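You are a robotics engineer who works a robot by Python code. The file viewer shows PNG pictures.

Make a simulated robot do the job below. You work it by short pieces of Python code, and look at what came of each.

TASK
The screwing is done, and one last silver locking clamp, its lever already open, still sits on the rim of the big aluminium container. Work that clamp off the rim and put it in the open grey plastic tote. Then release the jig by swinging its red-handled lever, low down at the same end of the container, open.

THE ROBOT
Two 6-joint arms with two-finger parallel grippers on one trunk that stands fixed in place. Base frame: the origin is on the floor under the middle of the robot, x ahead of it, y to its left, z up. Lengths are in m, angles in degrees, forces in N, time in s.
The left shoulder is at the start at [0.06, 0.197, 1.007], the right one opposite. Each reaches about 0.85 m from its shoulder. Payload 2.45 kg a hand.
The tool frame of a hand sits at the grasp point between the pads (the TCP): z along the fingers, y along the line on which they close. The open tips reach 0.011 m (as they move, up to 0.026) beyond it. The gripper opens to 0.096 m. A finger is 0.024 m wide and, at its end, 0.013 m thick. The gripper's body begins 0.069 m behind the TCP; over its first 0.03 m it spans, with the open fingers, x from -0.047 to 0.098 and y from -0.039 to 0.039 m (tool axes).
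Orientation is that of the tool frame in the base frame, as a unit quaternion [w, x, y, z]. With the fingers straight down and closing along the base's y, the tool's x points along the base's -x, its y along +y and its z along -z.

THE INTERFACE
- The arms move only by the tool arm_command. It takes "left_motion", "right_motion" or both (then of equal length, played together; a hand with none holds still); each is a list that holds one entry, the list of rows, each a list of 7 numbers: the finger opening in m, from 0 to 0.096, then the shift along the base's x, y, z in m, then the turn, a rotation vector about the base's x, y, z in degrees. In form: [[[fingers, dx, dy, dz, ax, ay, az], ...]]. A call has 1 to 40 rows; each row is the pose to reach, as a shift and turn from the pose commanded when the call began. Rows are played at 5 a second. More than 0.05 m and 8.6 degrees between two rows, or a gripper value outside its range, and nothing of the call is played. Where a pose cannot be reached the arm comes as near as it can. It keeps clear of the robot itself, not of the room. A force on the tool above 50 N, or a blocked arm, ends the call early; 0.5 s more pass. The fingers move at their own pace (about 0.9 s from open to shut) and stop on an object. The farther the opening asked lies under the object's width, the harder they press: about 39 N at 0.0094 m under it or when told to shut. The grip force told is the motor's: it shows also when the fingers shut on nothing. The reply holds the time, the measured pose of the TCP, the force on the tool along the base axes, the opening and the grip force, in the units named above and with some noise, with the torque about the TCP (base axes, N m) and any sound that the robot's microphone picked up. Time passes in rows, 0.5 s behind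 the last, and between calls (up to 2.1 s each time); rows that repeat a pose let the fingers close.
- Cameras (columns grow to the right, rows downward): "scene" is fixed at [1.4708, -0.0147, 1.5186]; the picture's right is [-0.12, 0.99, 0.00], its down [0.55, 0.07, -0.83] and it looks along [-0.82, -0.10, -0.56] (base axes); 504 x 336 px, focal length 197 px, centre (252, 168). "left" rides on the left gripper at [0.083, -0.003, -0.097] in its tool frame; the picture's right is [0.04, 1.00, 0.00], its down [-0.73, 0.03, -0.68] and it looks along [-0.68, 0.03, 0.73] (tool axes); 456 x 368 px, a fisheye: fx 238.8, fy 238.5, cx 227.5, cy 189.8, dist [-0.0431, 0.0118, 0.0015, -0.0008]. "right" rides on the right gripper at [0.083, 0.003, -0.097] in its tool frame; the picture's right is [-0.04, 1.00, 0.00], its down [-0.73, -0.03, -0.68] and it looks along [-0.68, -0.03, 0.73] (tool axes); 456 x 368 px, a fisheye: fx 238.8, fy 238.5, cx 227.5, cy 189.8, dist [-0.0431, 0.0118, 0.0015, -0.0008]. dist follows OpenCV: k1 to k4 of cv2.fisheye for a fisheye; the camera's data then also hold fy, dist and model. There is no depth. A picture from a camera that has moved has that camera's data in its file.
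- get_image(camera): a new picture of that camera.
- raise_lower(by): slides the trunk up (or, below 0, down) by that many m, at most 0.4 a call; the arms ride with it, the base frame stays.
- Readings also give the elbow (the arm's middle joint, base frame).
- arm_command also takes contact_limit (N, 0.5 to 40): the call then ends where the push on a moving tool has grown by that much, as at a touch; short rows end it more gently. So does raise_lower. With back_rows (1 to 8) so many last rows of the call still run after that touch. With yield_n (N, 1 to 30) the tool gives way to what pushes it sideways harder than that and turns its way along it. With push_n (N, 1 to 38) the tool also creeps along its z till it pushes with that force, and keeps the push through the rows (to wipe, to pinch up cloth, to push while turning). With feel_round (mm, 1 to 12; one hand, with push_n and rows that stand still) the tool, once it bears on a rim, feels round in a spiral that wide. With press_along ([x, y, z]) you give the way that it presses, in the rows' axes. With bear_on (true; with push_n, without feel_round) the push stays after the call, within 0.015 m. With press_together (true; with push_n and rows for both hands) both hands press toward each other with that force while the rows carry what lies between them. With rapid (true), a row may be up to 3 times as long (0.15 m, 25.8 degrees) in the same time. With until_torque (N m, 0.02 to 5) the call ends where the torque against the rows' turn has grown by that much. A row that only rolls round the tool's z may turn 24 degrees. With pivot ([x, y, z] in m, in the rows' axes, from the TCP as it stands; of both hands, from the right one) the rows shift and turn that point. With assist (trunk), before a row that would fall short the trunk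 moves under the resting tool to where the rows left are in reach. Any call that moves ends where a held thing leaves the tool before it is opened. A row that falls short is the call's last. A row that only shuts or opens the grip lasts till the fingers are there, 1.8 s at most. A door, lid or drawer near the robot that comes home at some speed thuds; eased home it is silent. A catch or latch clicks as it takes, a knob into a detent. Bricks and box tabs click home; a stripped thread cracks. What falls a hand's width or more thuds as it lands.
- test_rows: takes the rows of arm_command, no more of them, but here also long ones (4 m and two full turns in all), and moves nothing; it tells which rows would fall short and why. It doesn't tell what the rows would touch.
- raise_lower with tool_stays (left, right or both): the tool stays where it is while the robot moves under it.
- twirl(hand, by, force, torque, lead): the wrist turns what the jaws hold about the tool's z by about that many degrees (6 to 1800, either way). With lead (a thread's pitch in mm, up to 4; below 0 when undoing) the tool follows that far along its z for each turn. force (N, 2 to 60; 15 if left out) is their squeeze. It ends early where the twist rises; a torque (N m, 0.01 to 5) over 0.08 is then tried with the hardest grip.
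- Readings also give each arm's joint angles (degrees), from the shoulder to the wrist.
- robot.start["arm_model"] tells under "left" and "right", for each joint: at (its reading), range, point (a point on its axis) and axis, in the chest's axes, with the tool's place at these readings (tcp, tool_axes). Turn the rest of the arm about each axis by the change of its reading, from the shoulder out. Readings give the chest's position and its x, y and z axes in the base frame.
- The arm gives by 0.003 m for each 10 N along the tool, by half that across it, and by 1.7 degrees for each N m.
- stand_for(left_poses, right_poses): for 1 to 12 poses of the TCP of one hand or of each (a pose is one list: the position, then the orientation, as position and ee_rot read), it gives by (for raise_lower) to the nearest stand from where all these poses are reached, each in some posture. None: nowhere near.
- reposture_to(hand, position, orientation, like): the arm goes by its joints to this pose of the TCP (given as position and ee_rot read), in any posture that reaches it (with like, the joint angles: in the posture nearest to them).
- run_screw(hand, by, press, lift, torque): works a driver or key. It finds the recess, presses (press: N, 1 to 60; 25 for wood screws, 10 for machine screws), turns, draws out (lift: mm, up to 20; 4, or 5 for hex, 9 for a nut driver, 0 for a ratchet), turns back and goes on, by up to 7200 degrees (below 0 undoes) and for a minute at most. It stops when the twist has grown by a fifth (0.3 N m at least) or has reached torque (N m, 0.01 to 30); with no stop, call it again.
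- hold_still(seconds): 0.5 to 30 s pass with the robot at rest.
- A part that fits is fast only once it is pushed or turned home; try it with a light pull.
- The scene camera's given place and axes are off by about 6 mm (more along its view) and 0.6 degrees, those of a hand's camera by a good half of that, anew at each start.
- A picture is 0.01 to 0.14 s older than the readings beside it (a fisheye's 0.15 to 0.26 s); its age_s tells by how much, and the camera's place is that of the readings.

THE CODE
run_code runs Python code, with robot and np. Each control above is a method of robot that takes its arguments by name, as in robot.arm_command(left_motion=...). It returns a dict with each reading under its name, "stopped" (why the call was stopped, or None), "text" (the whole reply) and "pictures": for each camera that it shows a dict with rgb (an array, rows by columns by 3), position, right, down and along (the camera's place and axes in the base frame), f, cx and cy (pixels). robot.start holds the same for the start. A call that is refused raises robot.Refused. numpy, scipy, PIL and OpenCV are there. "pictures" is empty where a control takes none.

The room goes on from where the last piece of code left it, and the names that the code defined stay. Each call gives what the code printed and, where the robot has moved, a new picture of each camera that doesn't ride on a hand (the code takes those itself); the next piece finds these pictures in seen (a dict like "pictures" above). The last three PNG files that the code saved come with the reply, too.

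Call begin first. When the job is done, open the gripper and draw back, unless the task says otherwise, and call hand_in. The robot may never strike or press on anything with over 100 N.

Request:
begin()

```text
The code runs in /workdir/runs/start0.
clock: 0.0
left_position: [0.4145, 0.1979, 1.2452]
left_ee_rot: [0.002, 0.0, 1.0, 0.001]
left_force: [0.2, -0.3, 0.2]
left_torque: [-0.01, 0.03, 0.0]
left_gripper_width: 0.0957
left_gripper_force: 0.1
left_joint angles: [-24.2, 16.2, 0.0, 55.7, -20.4, 115.1, 16.7]
left_elbow: [0.177, 0.2549, 1.3192]
right_position: [0.2758, -0.509, 1.0795]
right_ee_rot: [0.0, 0.0, 1.0, 0.0]
right_force: [0.1, 0.8, -1.2]
right_torque: [-0.02, 0.01, -0.02]
right_gripper_width: 0.0961
right_gripper_force: 0.1
right_joint angles: [41.7, -5.2, 0.0, 92.6, -15.1, 79.3, -40.6]
right_elbow: [0.0636, -0.3161, 1.3252]
trunk travel left (down, up): [-0.482, 0.108]
chest position: [0.0005, -0.0002, 1.0055]
chest axes: [[1.0, 0.0, -0.0004], [0.0, 1.0, 0.0], [0.0004, 0.0, 1.0]]
at 0 s; pictures: scene
```

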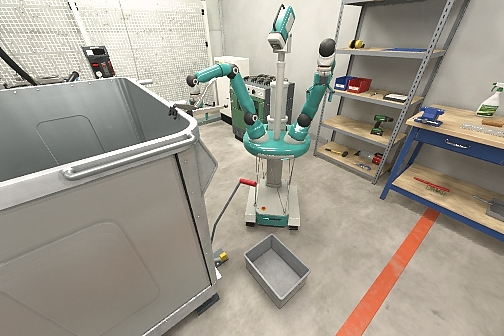

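```python
from PIL import Image
import cv2, json
print(robot.start.keys())
print(robot.start["arm_model"])
def save(p,name,s=2):
    im=Image.fromarray(p['rgb']); im=im.resize((im.width*s,im.height*s),Image.LANCZOS); im.save(name)
P={}
for c in ['scene','left','right']:
    r=robot.get_image(camera=c); P[c]=r['pictures'][c]
    print({k:v for k,v in P[c].items() if k!='rgb'})
save(P['scene'],'s.png',3);save(P['left'],'l.png');save(P['right'],'r.png')
```

```text
dict_keys(['stopped', 'text', 'clock', 'left_position', 'left_ee_rot', 'left_force', 'left_torque', 'left_gripper_width', 'left_gripper_force', 'left_joint angles', 'left_elbow', 'right_position', 'right_ee_rot', 'right_force', 'right_torque', 'right_gripper_width', 'right_gripper_force', 'right_joint angles', 'right_elbow', 'trunk travel left (down, up)', 'chest position', 'chest axes', 'pictures', 'arm_model'])
{'left': {'at': [-24.23, 16.2, 0.0, 55.74, -20.39, 115.08, 16.67], 'range': [[-129.0, 129.0], [-84.0, 118.0], [0.0, 0.0], [2.0, 147.0], [-164.0, 164.0], [-115.0, 115.0], [-172.0, 172.0]], 'point': [[0.0597, 0.143, -0.147], [0.0596, 0.1972, 0.0015], [0.0851, 0.2195, 0.0961], [0.1758, 0.2549, 0.3122], [0.2448, 0.247, 0.3812], [0.4129, 0.1965, 0.4637], [0.4131, 0.1967, 0.3937]], 'axis': [[-0.0003, 0.3429, 0.9394], [0.4105, 0.8566, -0.3126], [0.0, 0.0, 0.0], [0.4105, 0.8566, -0.3126], [-0.8668, 0.2602, -0.4254], [0.2862, 0.9582, 0.003], [-0.0024, -0.0024, 1.0]], 'slides': [False, False, False, False, False, False, False], 'tcp': [0.4135, 0.1971, 0.2421], 'tool_axes': [[-1.0, -0.0007, -0.0024], [-0.0007, 1.0, 0.0024], [0.0024, 0.0024, -1.0]]}, 'right': {'at': [41.67, -5.17, 0.0, 92.61, -15.13, 79.27, -40.57], 'range': [[-129.0, 129.0], [-84.0, 118.0], [0.0, 0.0], [2.0, 147.0], [-164.0, 164.0], [-115.0, 115.0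], [-172.0, 172.0]], 'point': [[0.0597, -0.143, -0.147], [0.0596, -0.1972, 0.0015], [0.0528, -0.2258, 0.0975], [0.0634, -0.3158, 0.3166], [0.1303, -0.3853, 0.3333], [0.275, -0.5093, 0.2974], [0.275, -0.5093, 0.2274]], 'axis': [[0.0003, 0.3429, -0.9394], [0.6648, 0.7017, 0.2564], [0.0, 0.0, 0.0], [0.6648, 0.7017, 0.2564], [0.7463, -0.6393, -0.1854], [0.6505, 0.7595, -0.0001], [0.0005, -0.0005, -1.0]], 'slides': [False, False, False, False, False, False, False], 'tcp': [0.2751, -0.5094, 0.0758], 'tool_axes': [[-1.0, 0.0003, -0.0005], [0.0003, 1.0, -0.0005], [0.0005, -0.0005, -1.0]]}}
{'position': array([ 1.4708, -0.0147,  1.5186]), 'right': array([-0.1174,  0.9931,  0.    ]), 'down': array([ 0.553 ,  0.0654, -0.8306]), 'along': array([-0.8248, -0.0975, -0.5569]), 'f': 197.2, 'cx': 252.0, 'cy': 168.0, 'age_s': 0.092}
{'position': array([0.3329, 0.1934, 1.3419]), 'right': array([-0.0405,  0.9992,  0.0024]), 'down': array([0.7328, 0.028 , 0.6799]), 'along': array([ 0.6793,  0.0293, -0.7333]), 'f': 238.8, 'cx': 227.5, 'cy': 189.8, 'fy': 238.5, 'dist': array([-0.0431,  0.0118,  0.0015, -0.0008]), 'model': 'fisheye', 'age_s': 0.207}
{'position': array([ 0.1942, -0.5059,  1.1759]), 'right': array([ 4.040e-02,  9.992e-01, -5.000e-04]), 'down': array([ 0.7329, -0.0292,  0.6797]), 'along': array([ 0.6792, -0.0278, -0.7335]), 'f': 238.8, 'cx': 227.5, 'cy': 189.8, 'fy': 238.5, 'dist': array([-0.0431,  0.0118,  0.0015, -0.0008]), 'model': 'fisheye', 'age_s': 0.178}
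at 0 s; pictures: s.png, l.png, r.png
```

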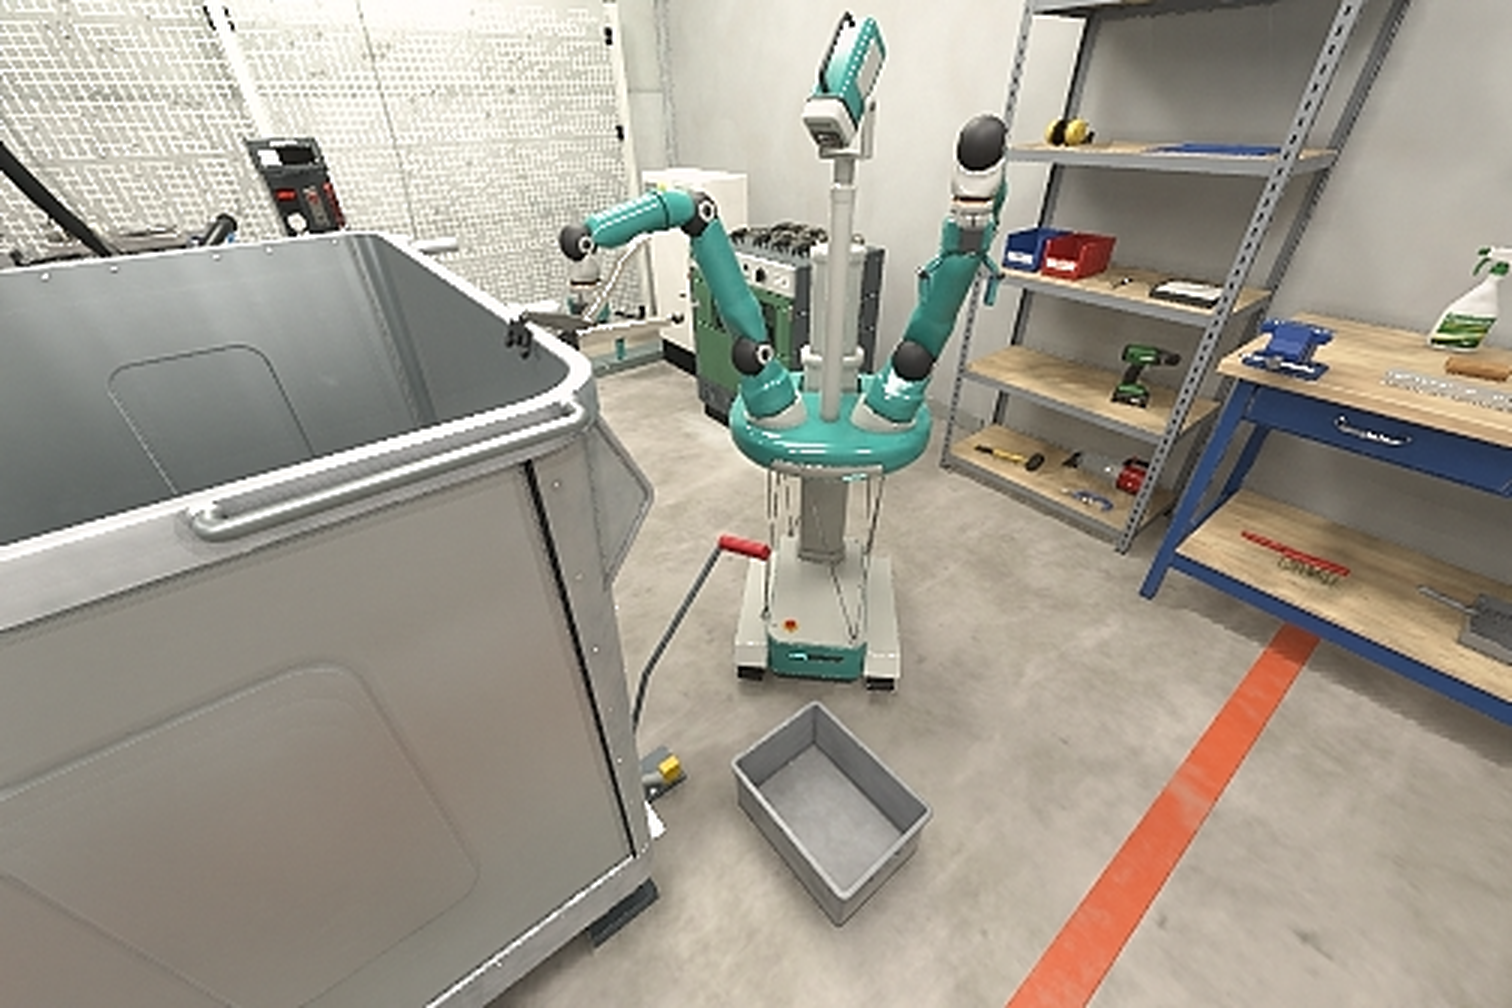

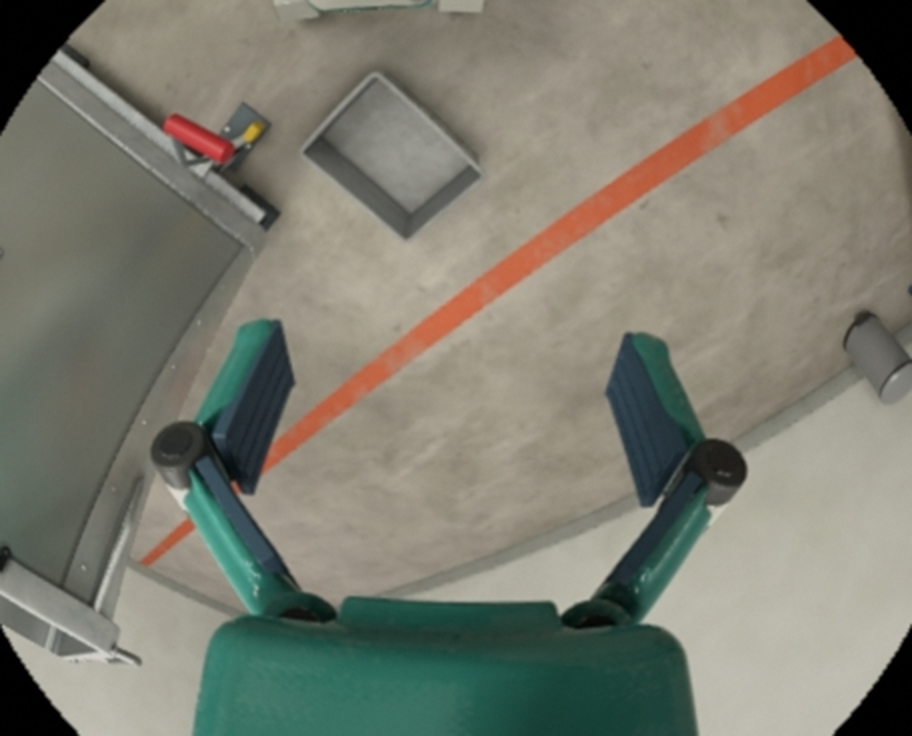

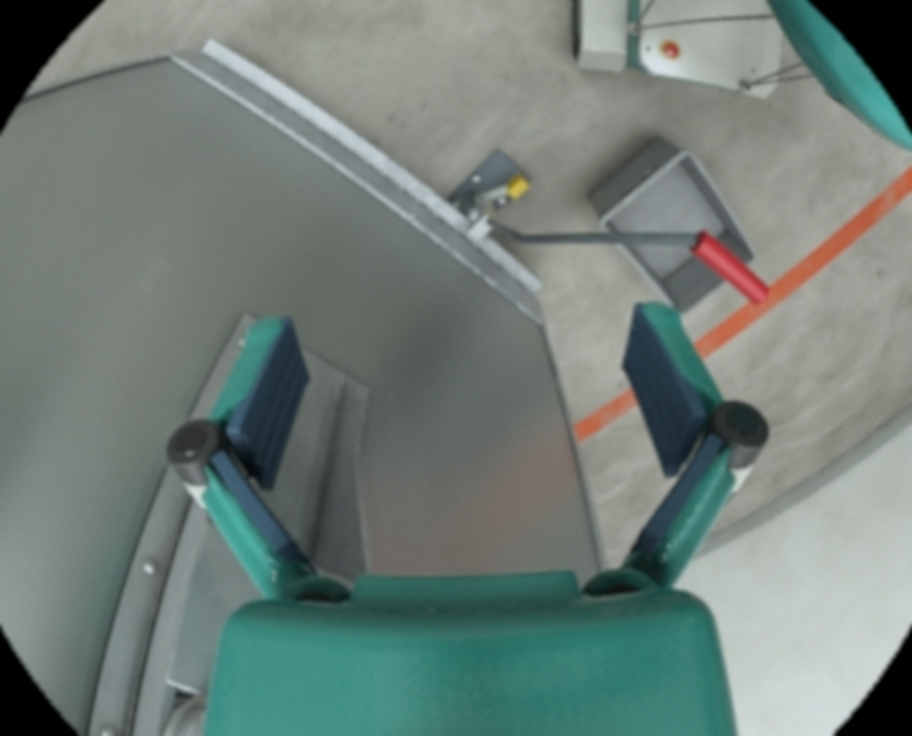

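```python
from scipy.spatial.transform import Rotation as Rot
def crop(p,box,name,s=8):
    im=Image.fromarray(p['rgb']).crop(box); im=im.resize((im.width*s,im.height*s),Image.BICUBIC); im.save(name)
def ray(p,u,v):
    if p.get('model')=='fisheye':
        x=(u-p['cx'])/p['f']; y=(v-p['cy'])/p['fy']; td=np.hypot(x,y); th=td;k=p['dist']
        for _ in range(20):
            f=th*(1+k[0]*th**2+k[1]*th**4+k[2]*th**6+k[3]*th**8)-td
            th-=f/(1+3*k[0]*th**2+5*k[1]*th**4+7*k[2]*th**6+9*k[3]*th**8)
        s=np.sin(th)/max(td,1e-9); d=np.array([x*s,y*s,np.cos(th)])
    else:
        d=np.array([(u-p['cx'])/p['f'],(v-p['cy'])/p['f'],1.])
    d=d[0]*np.array(p['right'])+d[1]*np.array(p['down'])+d[2]*np.array(p['along'])
    return np.array(p['position']),d/np.linalg.norm(d)
def proj(p,X):
    d=np.array(X)-p['position']; x,y,z=d@p['right'],d@p['down'],d@p['along']
    if p.get('model')=='fisheye':
        r=np.hypot(x,y); th=np.arctan2(r,z);k=p['dist']; td=th*(1+k[0]*th**2+k[1]*th**4+k[2]*th**6+k[3]*th**8)
        return np.array([p['cx']+p['f']*td*x/r,p['cy']+p['fy']*td*y/r])
    return np.array([p['cx']+p['f']*x/z,p['cy']+p['f']*y/z])
def tri(*obs):
    A=np.zeros((3,3));b=np.zeros(3);rs=[]
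    for p,u,v in obs:
        o,d=ray(p,u,v);M=np.eye(3)-np.outer(d,d);A+=M;b+=M@o;rs.append((o,M))
    X=np.linalg.solve(A,b);return X,[round(float(np.linalg.norm(M@(X-o))),4) for o,M in rs]
def onz(p,u,v,z):
    o,d=ray(p,u,v);return o+d*(z-o[2])/d[2]
np.set_printoptions(precision=4,suppress=True)
crop(P['scene'],(140,70,260,150),'a.png',10)
crop(P['scene'],(190,160,320,320),'b.png',7)
S=P['scene'];L=P['left'];R=P['right']
print('handle root',tri((S,241,180.5),(L,84,61),(R,350,120)))
print('handle end',tri((S,255,184),(L,114,77),(R,381,148)))
print('yellow',tri((S,223,256),(L,127,66),(R,258.5,93)))
for uv in [(188,37),(241,87),(204,119),(152,76)]: print(onz(L,*uv,0.17))
print(tri((S,271.5,234.5),(L,188,37)),tri((S,310.5,270),(L,241,87)),tri((S,280,299.5),(L,204,119)),tri((S,244.5,254.5),(L,152,76)))
```

```text
handle root (array([ 0.4222, -0.2191,  0.7012]), [0.0051, 0.0051, 0.0043])
handle end (array([ 0.4832, -0.1142,  0.726 ]), [0.0036, 0.0044, 0.0045])
yellow (array([ 0.5925, -0.3601,  0.0555]), [0.0094, 0.0065, 0.0106])
[0.4461 0.0151 0.17  ]
[0.7087 0.2796 0.17  ]
[0.9014 0.0922 0.17  ]
[ 0.6443 -0.1751  0.17  ]
(array([0.4438, 0.0202, 0.1964]), [0.0011, 0.0011]) (array([0.7018, 0.286 , 0.1974]), [0.0085, 0.0085]) (array([0.899 , 0.0917, 0.1746]), [0.001, 0.001]) (array([ 0.6385, -0.1683,  0.1916]), [0.0, 0.0])
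at 0 s; pictures: a.png, b.png
```

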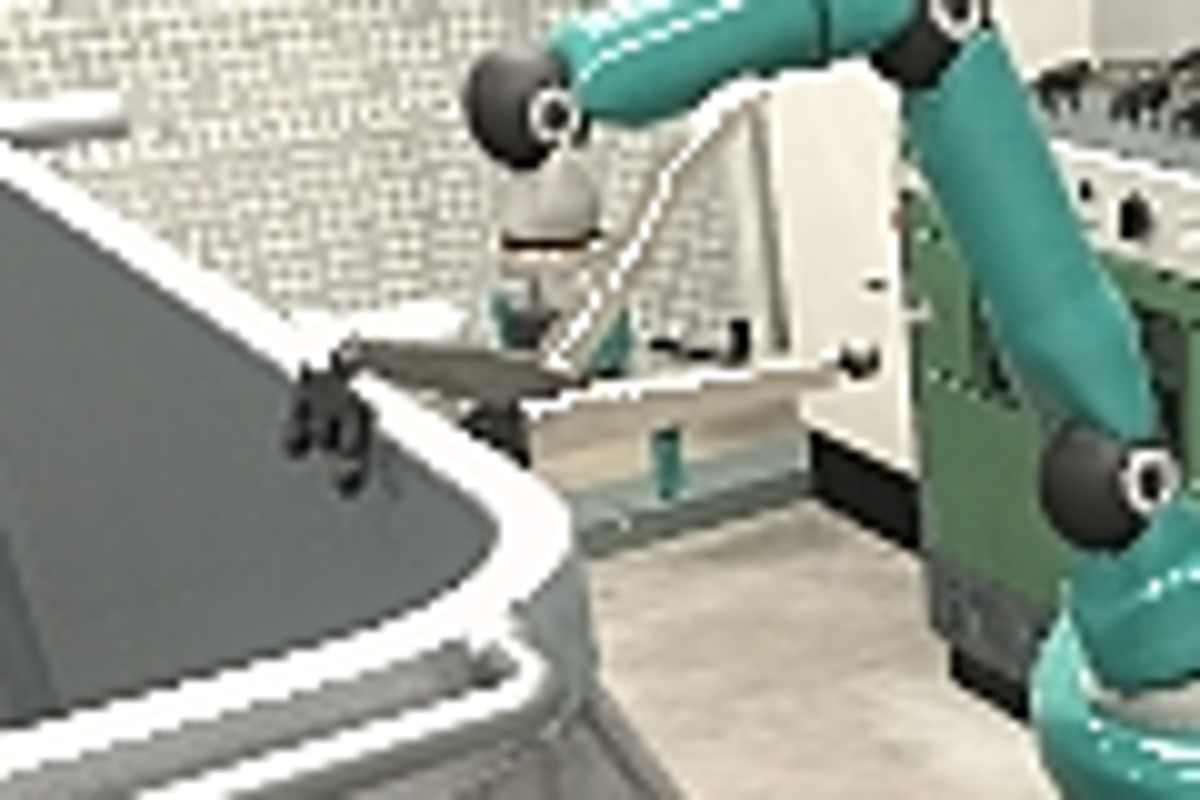

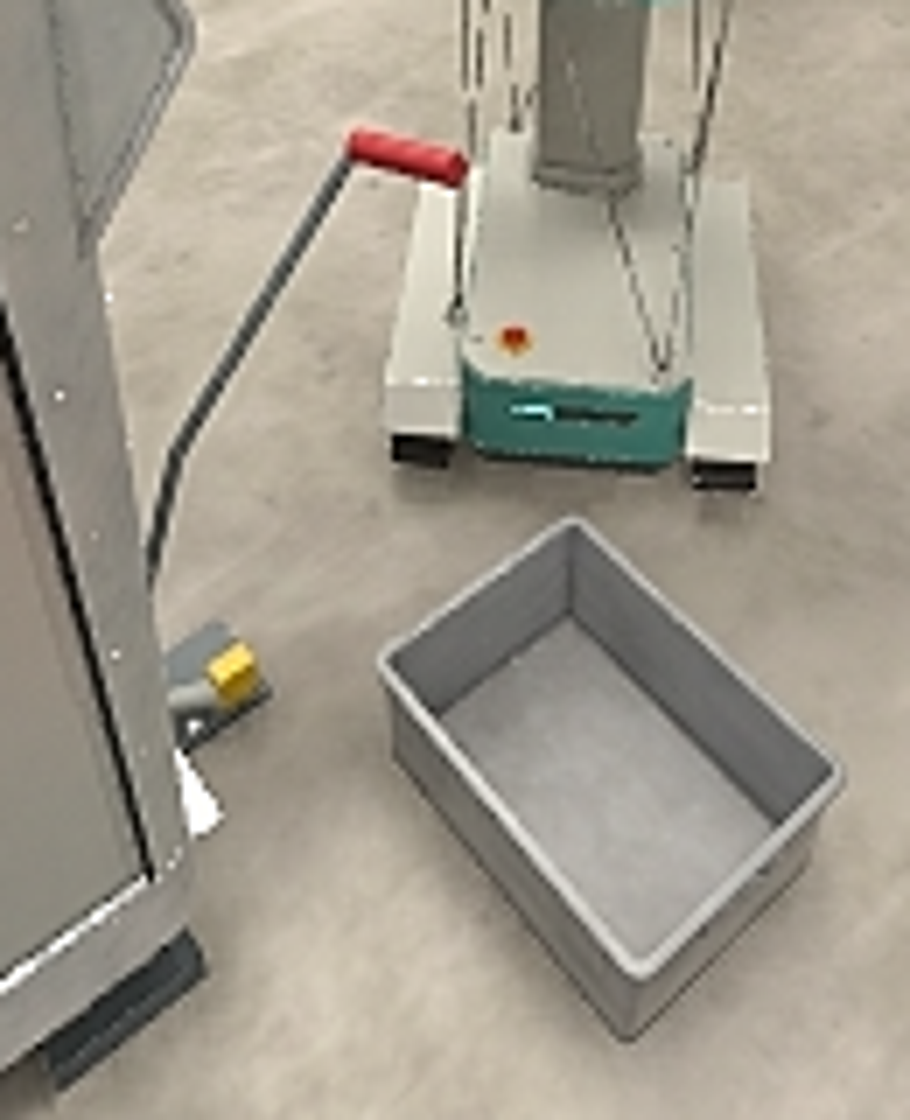

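```python
def Rq(q): return Rot.from_quat([q[1],q[2],q[3],q[0]])
def qR(r):
    q=r.as_quat(); return [float(q[3]),float(q[0]),float(q[1]),float(q[2])]
ST={}
def upd(r):
    for k,v in r.items():
        if k not in('pictures','text'): ST[k]=v
    return r
upd(robot.start)
GR={'left':0.096,'right':0.096}
def pose(h): return np.array(ST[h+'_position']),Rq(ST[h+'_ee_rot'])
def mkrows(h,p=None,r=None,g=None,step=0.03,astep=6,n=None,hold=0):
    p0,r0=pose(h)
    dp=np.zeros(3) if p is None else np.array(p)-p0
    rv=np.zeros(3) if r is None else (r*r0.inv()).as_rotvec(degrees=True)
    if n is None: n=max(1,int(np.ceil(np.linalg.norm(dp)/step)),int(np.ceil(np.linalg.norm(rv)/astep)))
    g=GR[h] if g is None else g
    rows=[[float(g)]+list(map(float,dp*i/n))+list(map(float,rv*i/n)) for i in range(1,n+1)]
    return rows+[rows[-1]]*hold
def brief(h):
    p,r=pose(h);m=r.as_matrix()
    print(h,'p',p,'x',m[:,0].round(3),'y',m[:,1].round(3),'z',m[:,2].round(3),'F',ST[h+'_force'],'T',ST[h+'_torque'],'w',ST[h+'_gripper_width'],ST[h+'_gripper_force'],'J',ST[h+'_joint angles'],'el',ST[h+'_elbow'],'stop',ST.get('stopped'))
def cmd(h,rows,full=False,**kw):
    r=upd(robot.arm_command(**{h+'_motion':[rows]},**kw)); GR[h]=rows[-1][0]
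    if full: print(r['text'])
    else:
        brief(h)
        ex=[l for l in r['text'].split('\n') if not l.startswith(('left_','right_','chest','trunk travel','clock'))]
        if ex: print('  >',' | '.join(ex))
    return r
def go(h,p=None,r=None,g=None,step=0.03,astep=6,n=None,hold=0,full=False,**kw):
    return cmd(h,mkrows(h,p,r,g,step,astep,n,hold),full,**kw)
def test(h,p=None,r=None,**kw):
    t=robot.test_rows(**{h+'_motion':[mkrows(h,p,r,**kw)]}); print(t['text']); return t
def Rzy(z,y):
    z=np.array(z,float);z/=np.linalg.norm(z);y=np.array(y,float);y-=z*(y@z);y/=np.linalg.norm(y)
    return Rot.from_matrix(np.c_[np.cross(y,z),y,z])
def pic(c,name=None,s=2):
    p=robot.get_image(camera=c)['pictures'][c]
    if name: save(p,name,s)
    return p
R0=Rzy([0,0,-1],[0,1,0])
rt=Rot.from_euler('z',-70,degrees=True)*Rot.from_euler('y',-20,degrees=True)*R0
print(rt.as_matrix())
test('left',[0.42,0.08,1.27],rt)
```

```text
[[-0.3214  0.9397  0.117 ]
 [ 0.883   0.342  -0.3214]
 [-0.342   0.     -0.9397]]
every row is in reach
at 0 s; pictures: scene
```

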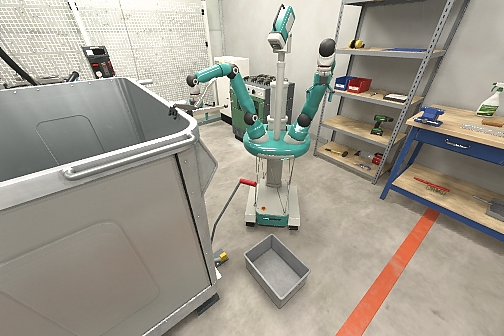

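```python
go('left',[0.42,0.08,1.27],rt,hold=1,full=True)
L1=pic('left','l.png',3)
```

```text
clock: 3.8
left_position: [0.418, 0.0786, 1.2729]
left_ee_rot: [0.14, 0.565, 0.807, -0.099]
left_force: [-0.1, 0.3, -0.5]
left_torque: [-0.02, -0.03, 0.02]
left_gripper_width: 0.0957
left_gripper_force: 0.1
left_joint angles: [-32.0, 16.9, 0.0, 55.3, -4.9, 102.8, -40.5]
left_elbow: [0.1706, 0.2395, 1.3219]
right_position: [0.2758, -0.5091, 1.0791]
right_ee_rot: [0.0, 0.0, 1.0, 0.0]
right_force: [0.2, -0.1, 0.2]
right_torque: [0.01, -0.04, 0.04]
right_gripper_width: 0.0961
right_gripper_force: 0.1
right_joint angles: [41.7, -5.1, 0.0, 92.6, -15.1, 79.2, -40.6]
right_elbow: [0.0636, -0.3161, 1.3252]
left joints allow a turn about the tool's z of: [130.0, -210.0]
trunk travel left (down, up): [-0.482, 0.108]
chest position: [0.0005, -0.0002, 1.0055]
chest axes: [[1.0, 0.0, -0.0004], [0.0, 1.0, 0.0], [0.0004, 0.0, 1.0]]
at 4 s; pictures: scene, l.png
```

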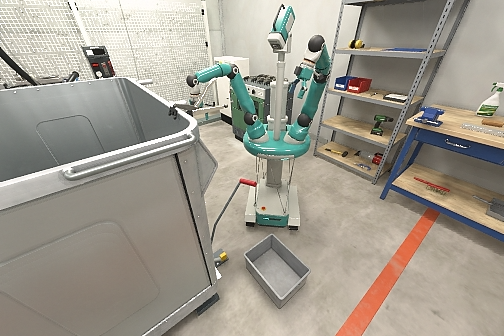

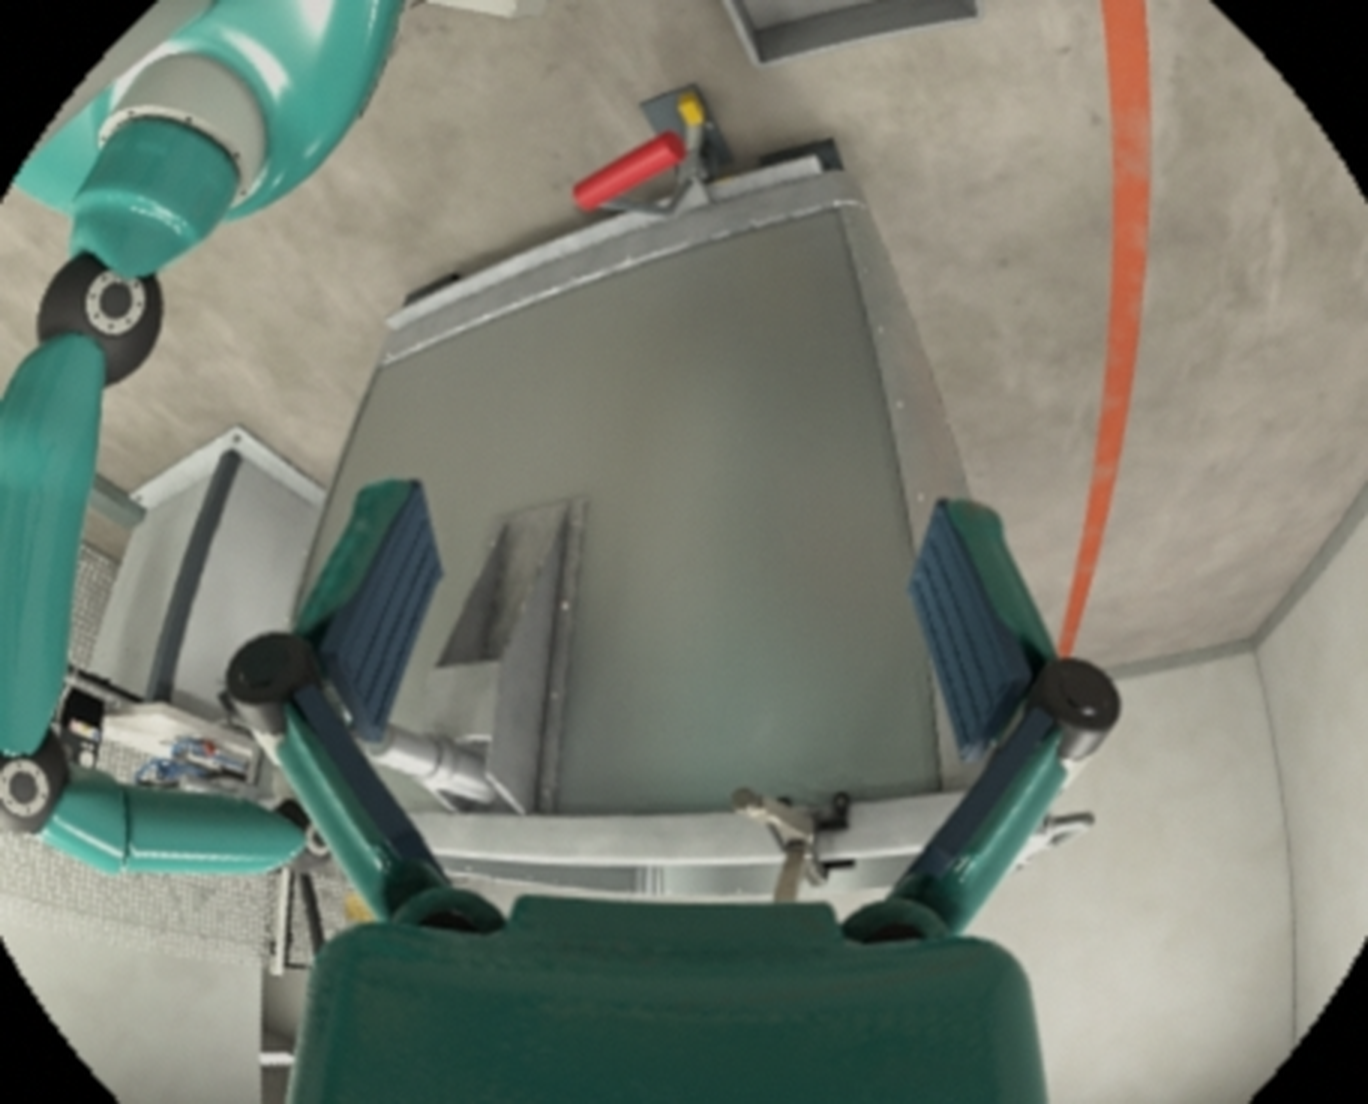

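```python
print('handle end',tri((S,226,106),(L1,247.5,266)))
print('jaw',tri((S,174,106),(L1,272,291)))
print('red root',tri((S,241,180.5),(L,84,61),(R,350,120),(L1,193,66)))
print('red end',tri((S,255,184),(L,114,77),(R,381,148),(L1,226,48)))
crop(L1,(220,240,320,320),'a.png',10)
```

```text
handle end (array([ 0.5911, -0.2383,  1.2575]), [0.0035, 0.0035])
jaw (array([ 0.7511, -0.4011,  1.2991]), [0.0039, 0.0039])
red root (array([ 0.4227, -0.2215,  0.7044]), [0.0079, 0.0031, 0.0054, 0.0081])
red end (array([ 0.4848, -0.116 ,  0.7282]), [0.0046, 0.0034, 0.0065, 0.0069])
at 4 s; pictures: a.png
```

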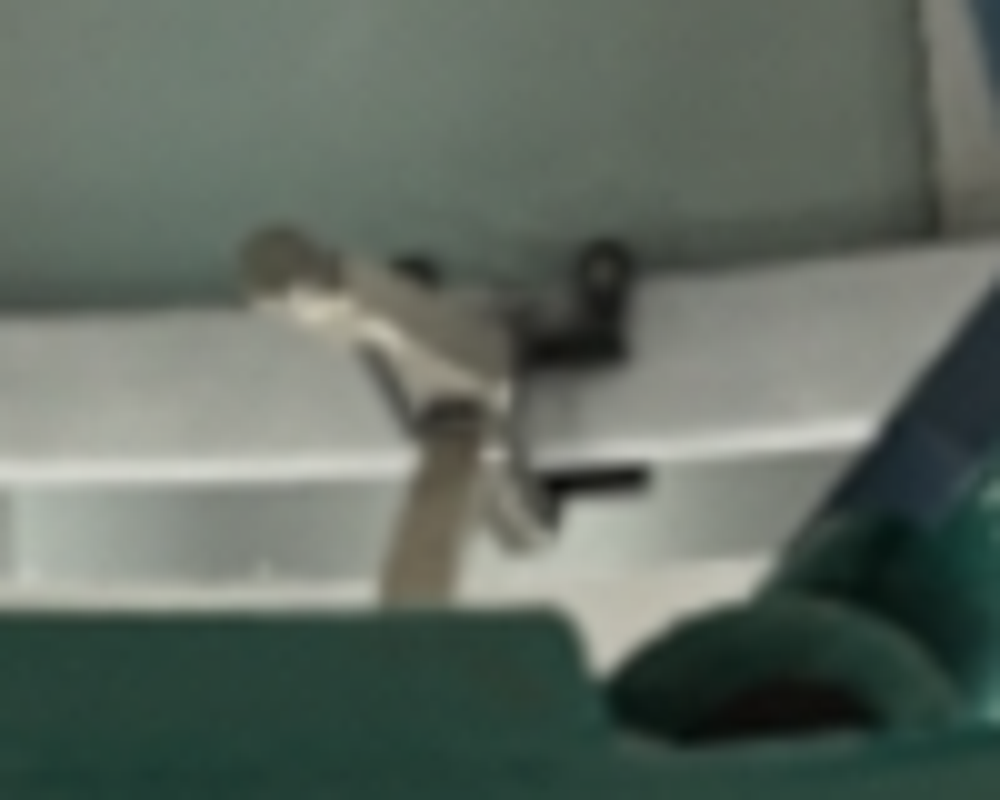

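```python
rt=Rot.from_euler('z',-60,degrees=True)*Rot.from_euler('y',-35,degrees=True)*R0
test('left',[0.54,0.0,1.36],rt)
go('left',[0.54,0.0,1.36],rt,hold=1)
L2=pic('left')
def saveflip(p,name,s=3):
    im=Image.fromarray(p['rgb'][::-1,::-1].copy()); im=im.resize((im.width*s,im.height*s),Image.LANCZOS); im.save(name)
save(L2,'l.png',3)
```

```text
left hand would fall short: row 3, 4, 5, 6 (row 3: joint 5 at its end (1 is at the shoulder); short by 0.015 m and 1.0 degrees; the last pose is in reach with the trunk moved by 0.1 m; with assist the robot looks for a place from which the rows are in reach)
left p [0.4691 0.0451 1.3071] x [-0.363  0.819 -0.445] y [0.912 0.41  0.011] z [ 0.191 -0.402 -0.895] F [-0.2, -0.6, 0.7] T [0.02, 0.03, -0.01] w 0.0957 0.0 J [-32.2, 36.3, 0.0, 16.7, -2.7, 115.5, -37.2] el [0.2519, 0.168, 1.2824] stop None
  > left hand out of reach, approached as far as the arm can: row 3 (row 3: joint 5 at its end (1 is at the shoulder); short by 0.014 m and 1.0 degrees) | left joints allow a turn about the tool's z of: [130.0, -210.0]
at 5 s; pictures: scene, l.png
```

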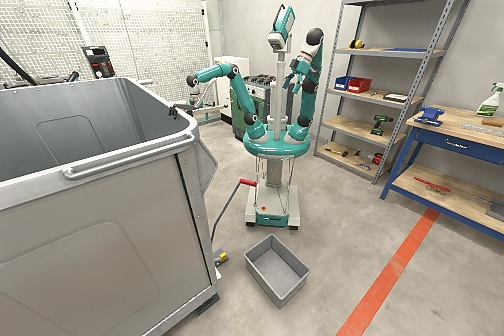

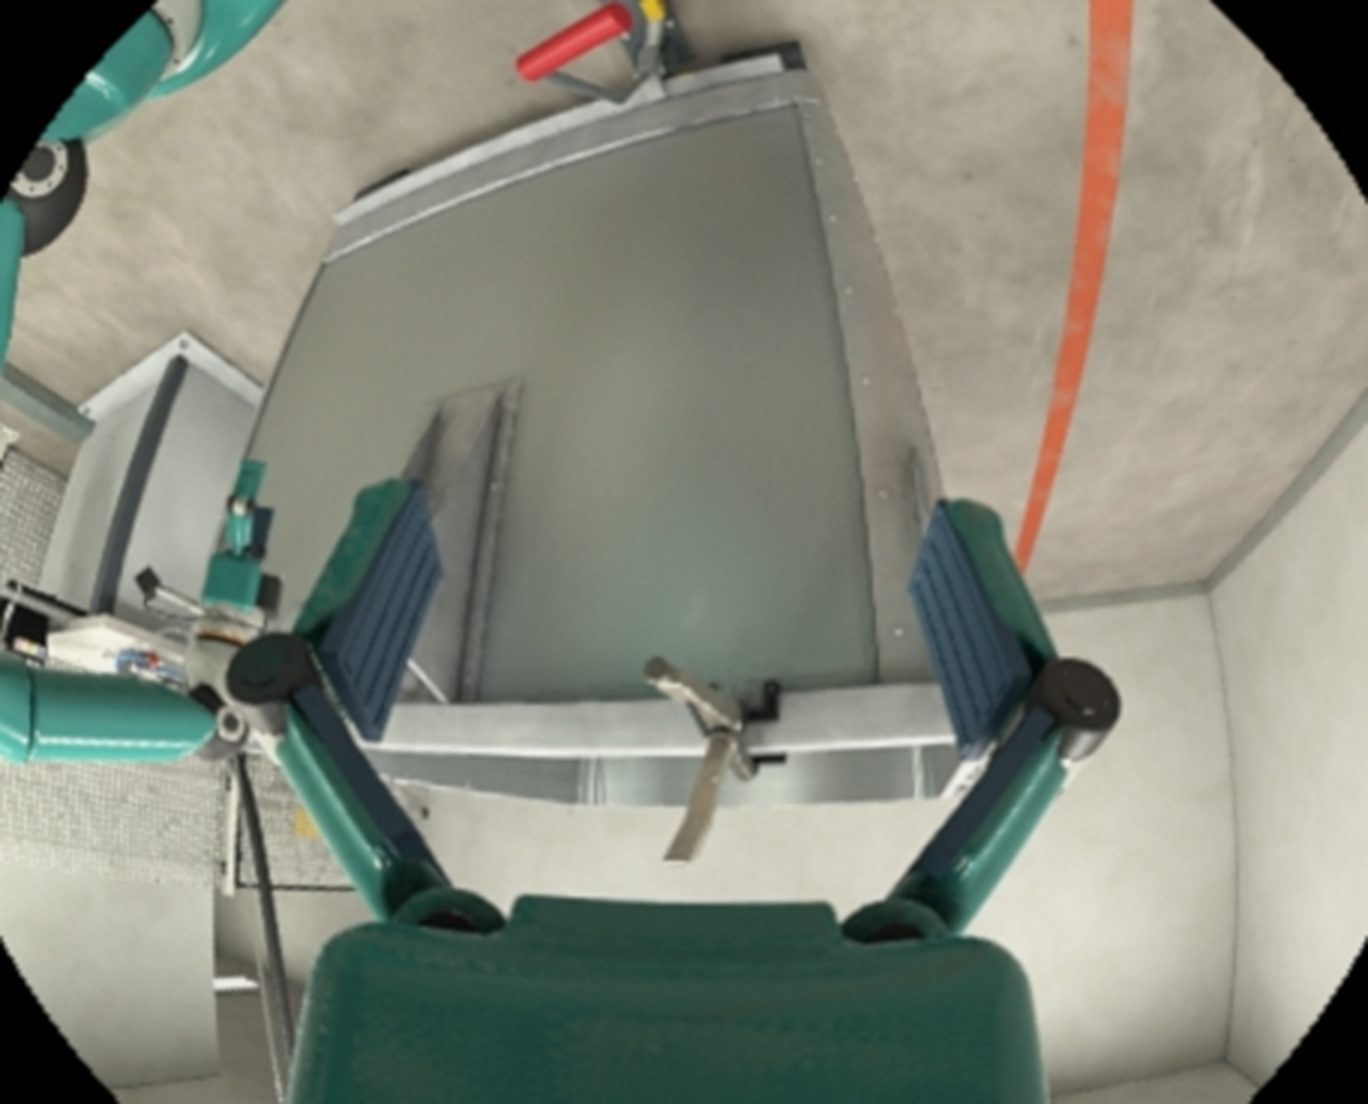

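```python
print('handle end',tri((S,226,106),(L1,247.5,266),(L2,218.5,222)))
print('lever tip',tri((S,216,78.5),(L2,226,286)))
print('lever root',tri((S,195,106.5),(L1,265,281),(L2,239.5,245)))
print('lower pad',tri((L1,280,266),(L2,257,229)))
print('gusset bottom',tri((R,124,157),(L1,168,172),(L2,146,133)), tri((L1,195,166),(L2,174,125.5)))
print('bottom corners',tri((L1,129,108),(L2,112,72),(R,104,21)),tri((L1,273,53),(L2,260,19),(R,270,144)))
o,d=ray(S,186,102);print(o,d)
for z in (1.2,1.22,1.25): print(onz(S,186,102,z),onz(S,170,103,z),onz(L1,128,246,z),onz(L1,165,259,z))
crop(L2,(190,200,290,300),'a.png',10)
```

```text
handle end (array([ 0.5912, -0.2383,  1.2577]), [0.0037, 0.0033, 0.0005])
lever tip (array([ 0.6201, -0.2636,  1.3749]), [0.0015, 0.0015])
lever root (array([ 0.6926, -0.3422,  1.2799]), [0.002, 0.0007, 0.0022])
lower pad (array([ 0.7573, -0.3658,  1.2337]), [0.0012, 0.0012])
gusset bottom (array([ 0.4578, -0.7407,  0.7848]), [0.005, 0.0049, 0.001]) (array([ 0.5437, -0.5575,  0.8467]), [0.003, 0.003])
bottom corners (array([ 0.1297, -1.0286,  0.1737]), [0.0055, 0.005, 0.0043]) (array([ 0.8291, -0.321 ,  0.1696]), [0.0048, 0.0008, 0.0056])
[ 1.4708 -0.0147  1.5186] [-0.8773 -0.4084 -0.2521]
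[ 0.3621 -0.5308  1.2   ] [ 0.3925 -0.6134  1.2   ] [ 0.3505 -0.481   1.2   ] [ 0.4729 -0.5978  1.2   ]
[ 0.4317 -0.4984  1.22  ] [ 0.4602 -0.5758  1.22  ] [ 0.3544 -0.3835  1.22  ] [ 0.4588 -0.4831  1.22  ]
[ 0.5361 -0.4498  1.25  ] [ 0.5617 -0.5194  1.25  ] [ 0.3603 -0.2372  1.25  ] [ 0.4376 -0.311   1.25  ]
at 5 s; pictures: a.png
```

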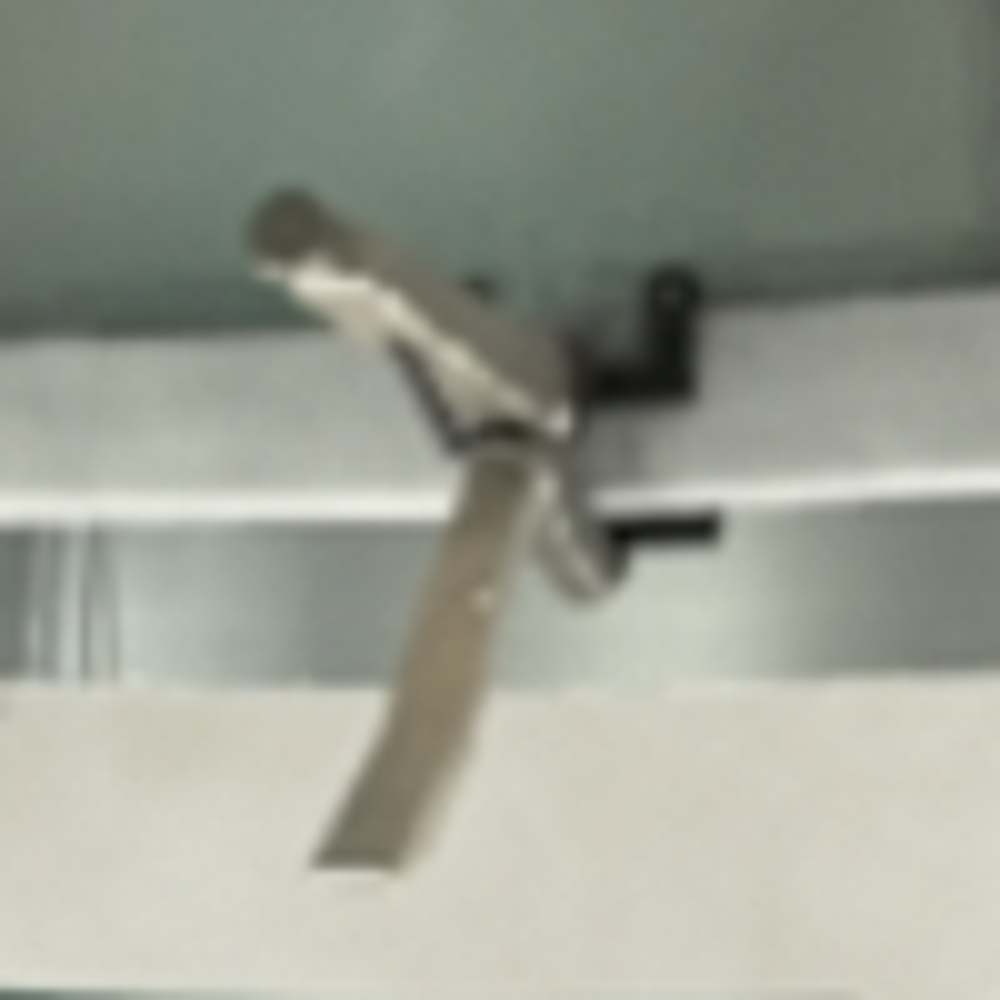

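```python
W=np.array([0.703,0.711,0]);W/=np.linalg.norm(W);N=np.array([-W[1],W[0],0]);Z=np.array([0,0,1.])
def C(n,w,z): return n*N+w*W+z*Z
def toC(p): p=np.array(p);return np.array([p@N,p@W,p[2]])
def sgo(h,p=None,r=None,g=None,step=0.03,astep=6,n=None,hold=1,**kw):
    rows=mkrows(h,p,r,g,step,astep,n,hold)
    t=robot.test_rows(**{h+'_motion':[rows]})
    if 'every row is in reach' not in t['text']:
        print('NOT MOVED:',t['text']);return None
    return cmd(h,rows,**kw)
sgo('right',[0.26,-0.38,1.08])
r=upd(robot.raise_lower(by=0.1));brief('left');brief('right');print(ST['chest position'],ST['trunk travel left (down, up)'])
R1=pic('right','r.png',2);L3=pic('left','l.png',3)
```

```text
right p [ 0.2593 -0.3811  1.082 ] x [-1.     0.     0.002] y [0. 1. 0.] z [-0.002  0.    -1.   ] F [0.7, -0.1, -0.2] T [-0.04, 0.02, -0.01] w 0.0961 0.0 J [19.4, -19.1, 0.0, 113.1, -19.2, 79.6, -17.0] el [-0.0114, -0.2856, 1.3242] stop None
  > right joints allow a turn about the tool's z of: [190.0, -150.0]
left p [0.4698 0.0451 1.4061] x [-0.365  0.817 -0.446] y [0.912 0.41  0.006] z [ 0.188 -0.405 -0.895] F [0.2, -0.8, -0.1] T [0.0, -0.01, 0.02] w 0.0957 0.0 J [-32.0, 36.6, 0.0, 16.1, -2.4, 115.8, -37.0] el [0.2565, 0.1683, 1.3821] stop None
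right p [ 0.2601 -0.3804  1.1817] x [-1.     0.     0.002] y [0. 1. 0.] z [-0.002  0.    -1.   ] F [-0.1, 0.2, -0.5] T [-0.05, 0.03, 0.0] w 0.0961 0.0 J [19.4, -19.0, 0.0, 113.2, -19.2, 79.6, -16.9] el [-0.0103, -0.285, 1.4256] stop None
[0.0004, -0.0, 1.1052] [-0.582, 0.008]
at 9 s; pictures: scene, r.png, l.png
```

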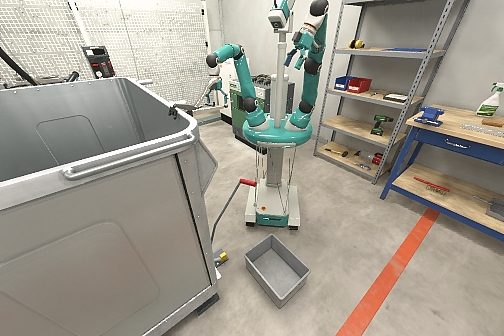

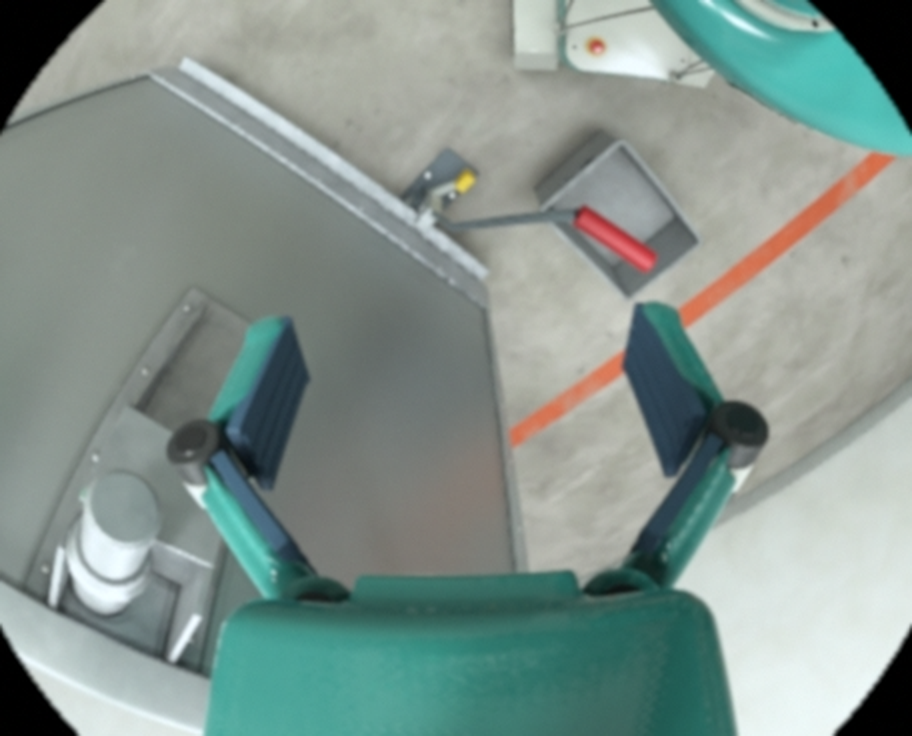

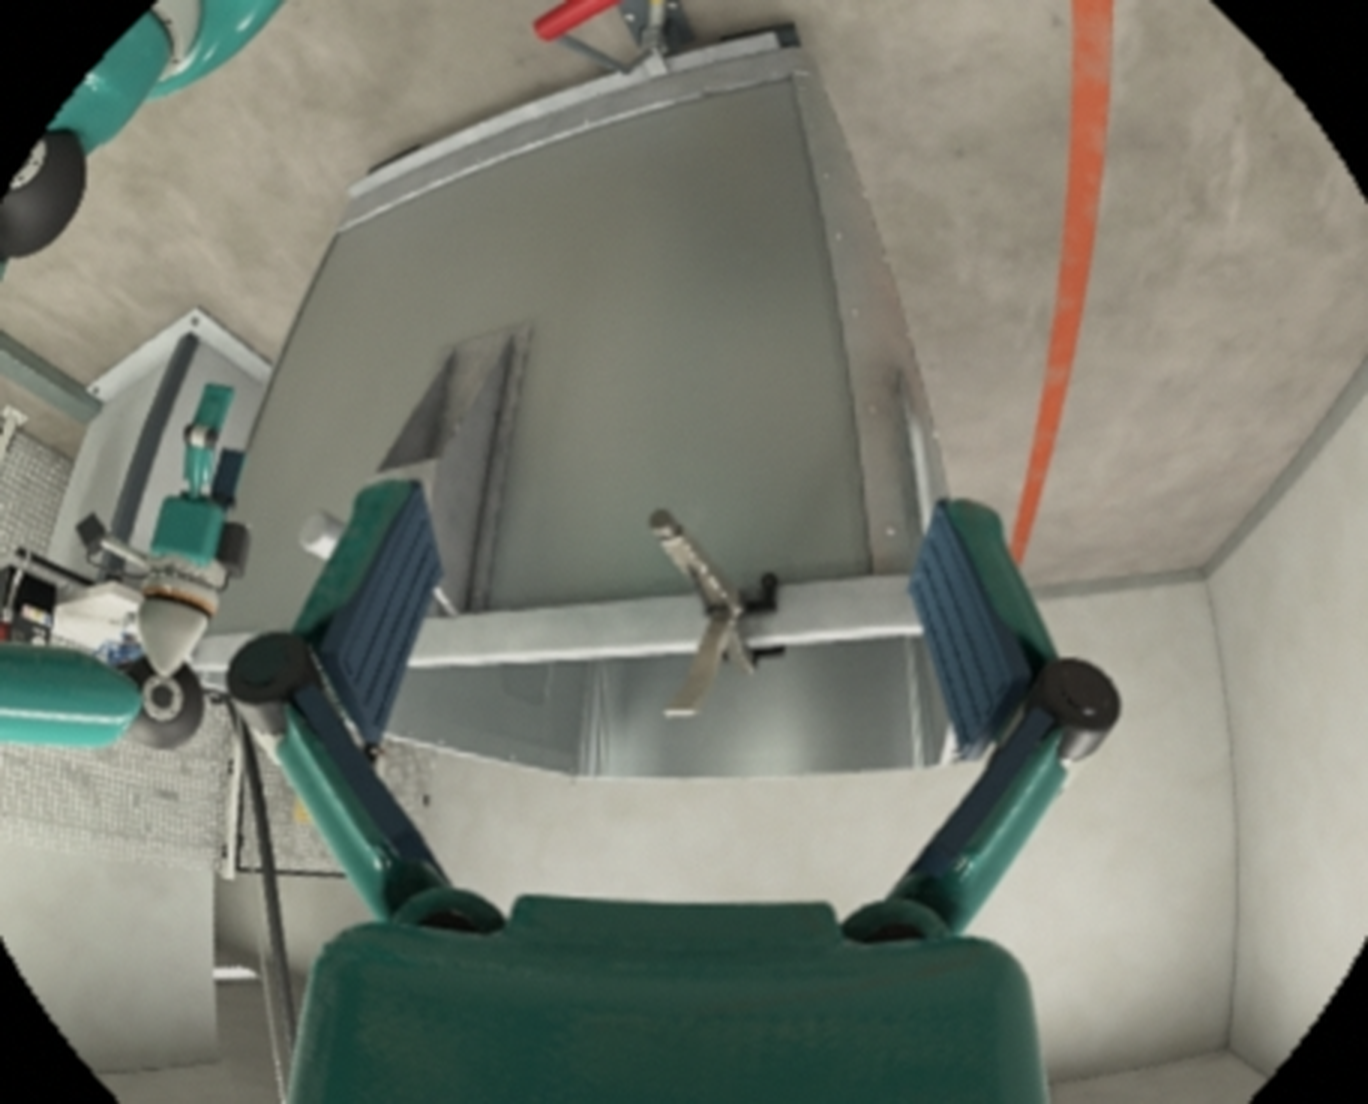

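```python
X,e=tri((R1,61,254),(L3,105,178),(S,186,102));print('pin tip',X,toC(X),e)
for nm,ob in dict(hend=[(S,226,106),(L1,247.5,266),(L2,218.5,222),(L3,220,173.5)],ltip=[(S,216,78.5),(L2,226,286),(L3,226.5,237.5)],lroot=[(S,195,106.5),(L1,265,281),(L2,239.5,245),(L3,240,205)],lpad=[(L1,280,266),(L2,257,229),(L3,256,193)],ubar=[(L1,284.5,288),(L2,261.5,252.5),(L3,261,217)],top=[(S,174,105),(L1,272,294),(L2,249,259),(L3,249.5,223)]).items():
    X,e=tri(*ob);print(nm,X,toC(X),e)
def tiltR(d,deg):  # fingers along horizontal d, tipped down by deg, camera below
    d=np.array(d,float);d/=np.linalg.norm(d);a=np.radians(deg)
    return Rzy(d*np.cos(a)-Z*np.sin(a),np.cross(Z,d))
print(tiltR([1,0,0],90).as_matrix())
pv=C(-0.62,0.11,1.30);rv=tiltR(W,40);print(pv)
test('right',pv,rv)
```

```text
pin tip [ 0.3417 -0.5444  1.1928] [-0.6258 -0.1469  1.1928] [0.0069, 0.0079, 0.0039]
hend [ 0.5919 -0.2389  1.2584] [-0.5889  0.2463  1.2584] [0.0044, 0.0027, 0.0006, 0.0025]
ltip [ 0.6208 -0.2642  1.377 ] [-0.6272  0.2487  1.377 ] [0.0035, 0.0008, 0.0039]
lroot [ 0.6934 -0.3423  1.2806] [-0.7338  0.2441  1.2806] [0.0025, 0.0016, 0.0016, 0.0022]
lpad [ 0.7546 -0.3612  1.2346] [-0.7906  0.2737  1.2346] [0.0016, 0.0009, 0.0007]
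ubar [ 0.7786 -0.3769  1.2954] [-0.8187  0.2794  1.2954] [0.0021, 0.0015, 0.0013]
top [ 0.7539 -0.3996  1.3081] [-0.817   0.2459  1.3081] [0.0083, 0.0056, 0.0022, 0.0032]
[[-1.  0.  0.]
 [ 0.  1.  0.]
 [-0.  0. -1.]]
[ 0.5182 -0.3577  1.3   ]
every row is in reach
at 9 s; pictures: scene
```

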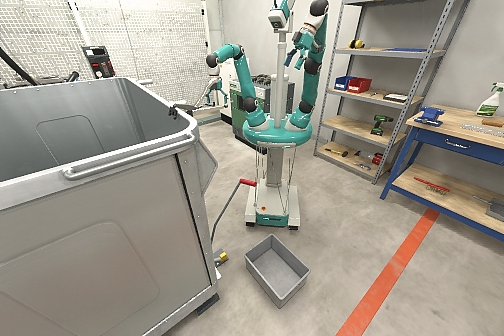

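```python
sgo('right',C(-0.50,0.02,1.28),tiltR(W,65))
sgo('right',C(-0.66,0.10,1.31),tiltR(W,38))
R2=pic('right');saveflip(R2,'r.png',3)
```

```text
right p [ 0.3711 -0.3392  1.2805] x [-0.634 -0.645 -0.427] y [-0.713  0.702 -0.001] z [ 0.3    0.304 -0.904] F [0.0, 0.8, -0.2] T [0.01, -0.02, 0.01] w 0.0961 0.1 J [15.4, -9.7, 0.0, 89.1, 3.1, 83.4, -63.9] el [0.0391, -0.3074, 1.4246] stop None
  > right joints allow a turn about the tool's z of: [230.0, -100.0]
right p [ 0.5346 -0.3917  1.3094] x [-0.434 -0.44  -0.786] y [-0.709  0.705 -0.002] z [ 0.555  0.557 -0.618] F [-0.8, -0.1, -0.2] T [0.0, -0.03, -0.01] w 0.0961 0.1 J [27.4, 17.9, 0.0, 54.2, 32.4, 84.6, -75.6] el [0.1807, -0.3619, 1.3751] stop None
  > right joints allow a turn about the tool's z of: [240.0, -90.0]
at 13 s; pictures: scene, r.png
```

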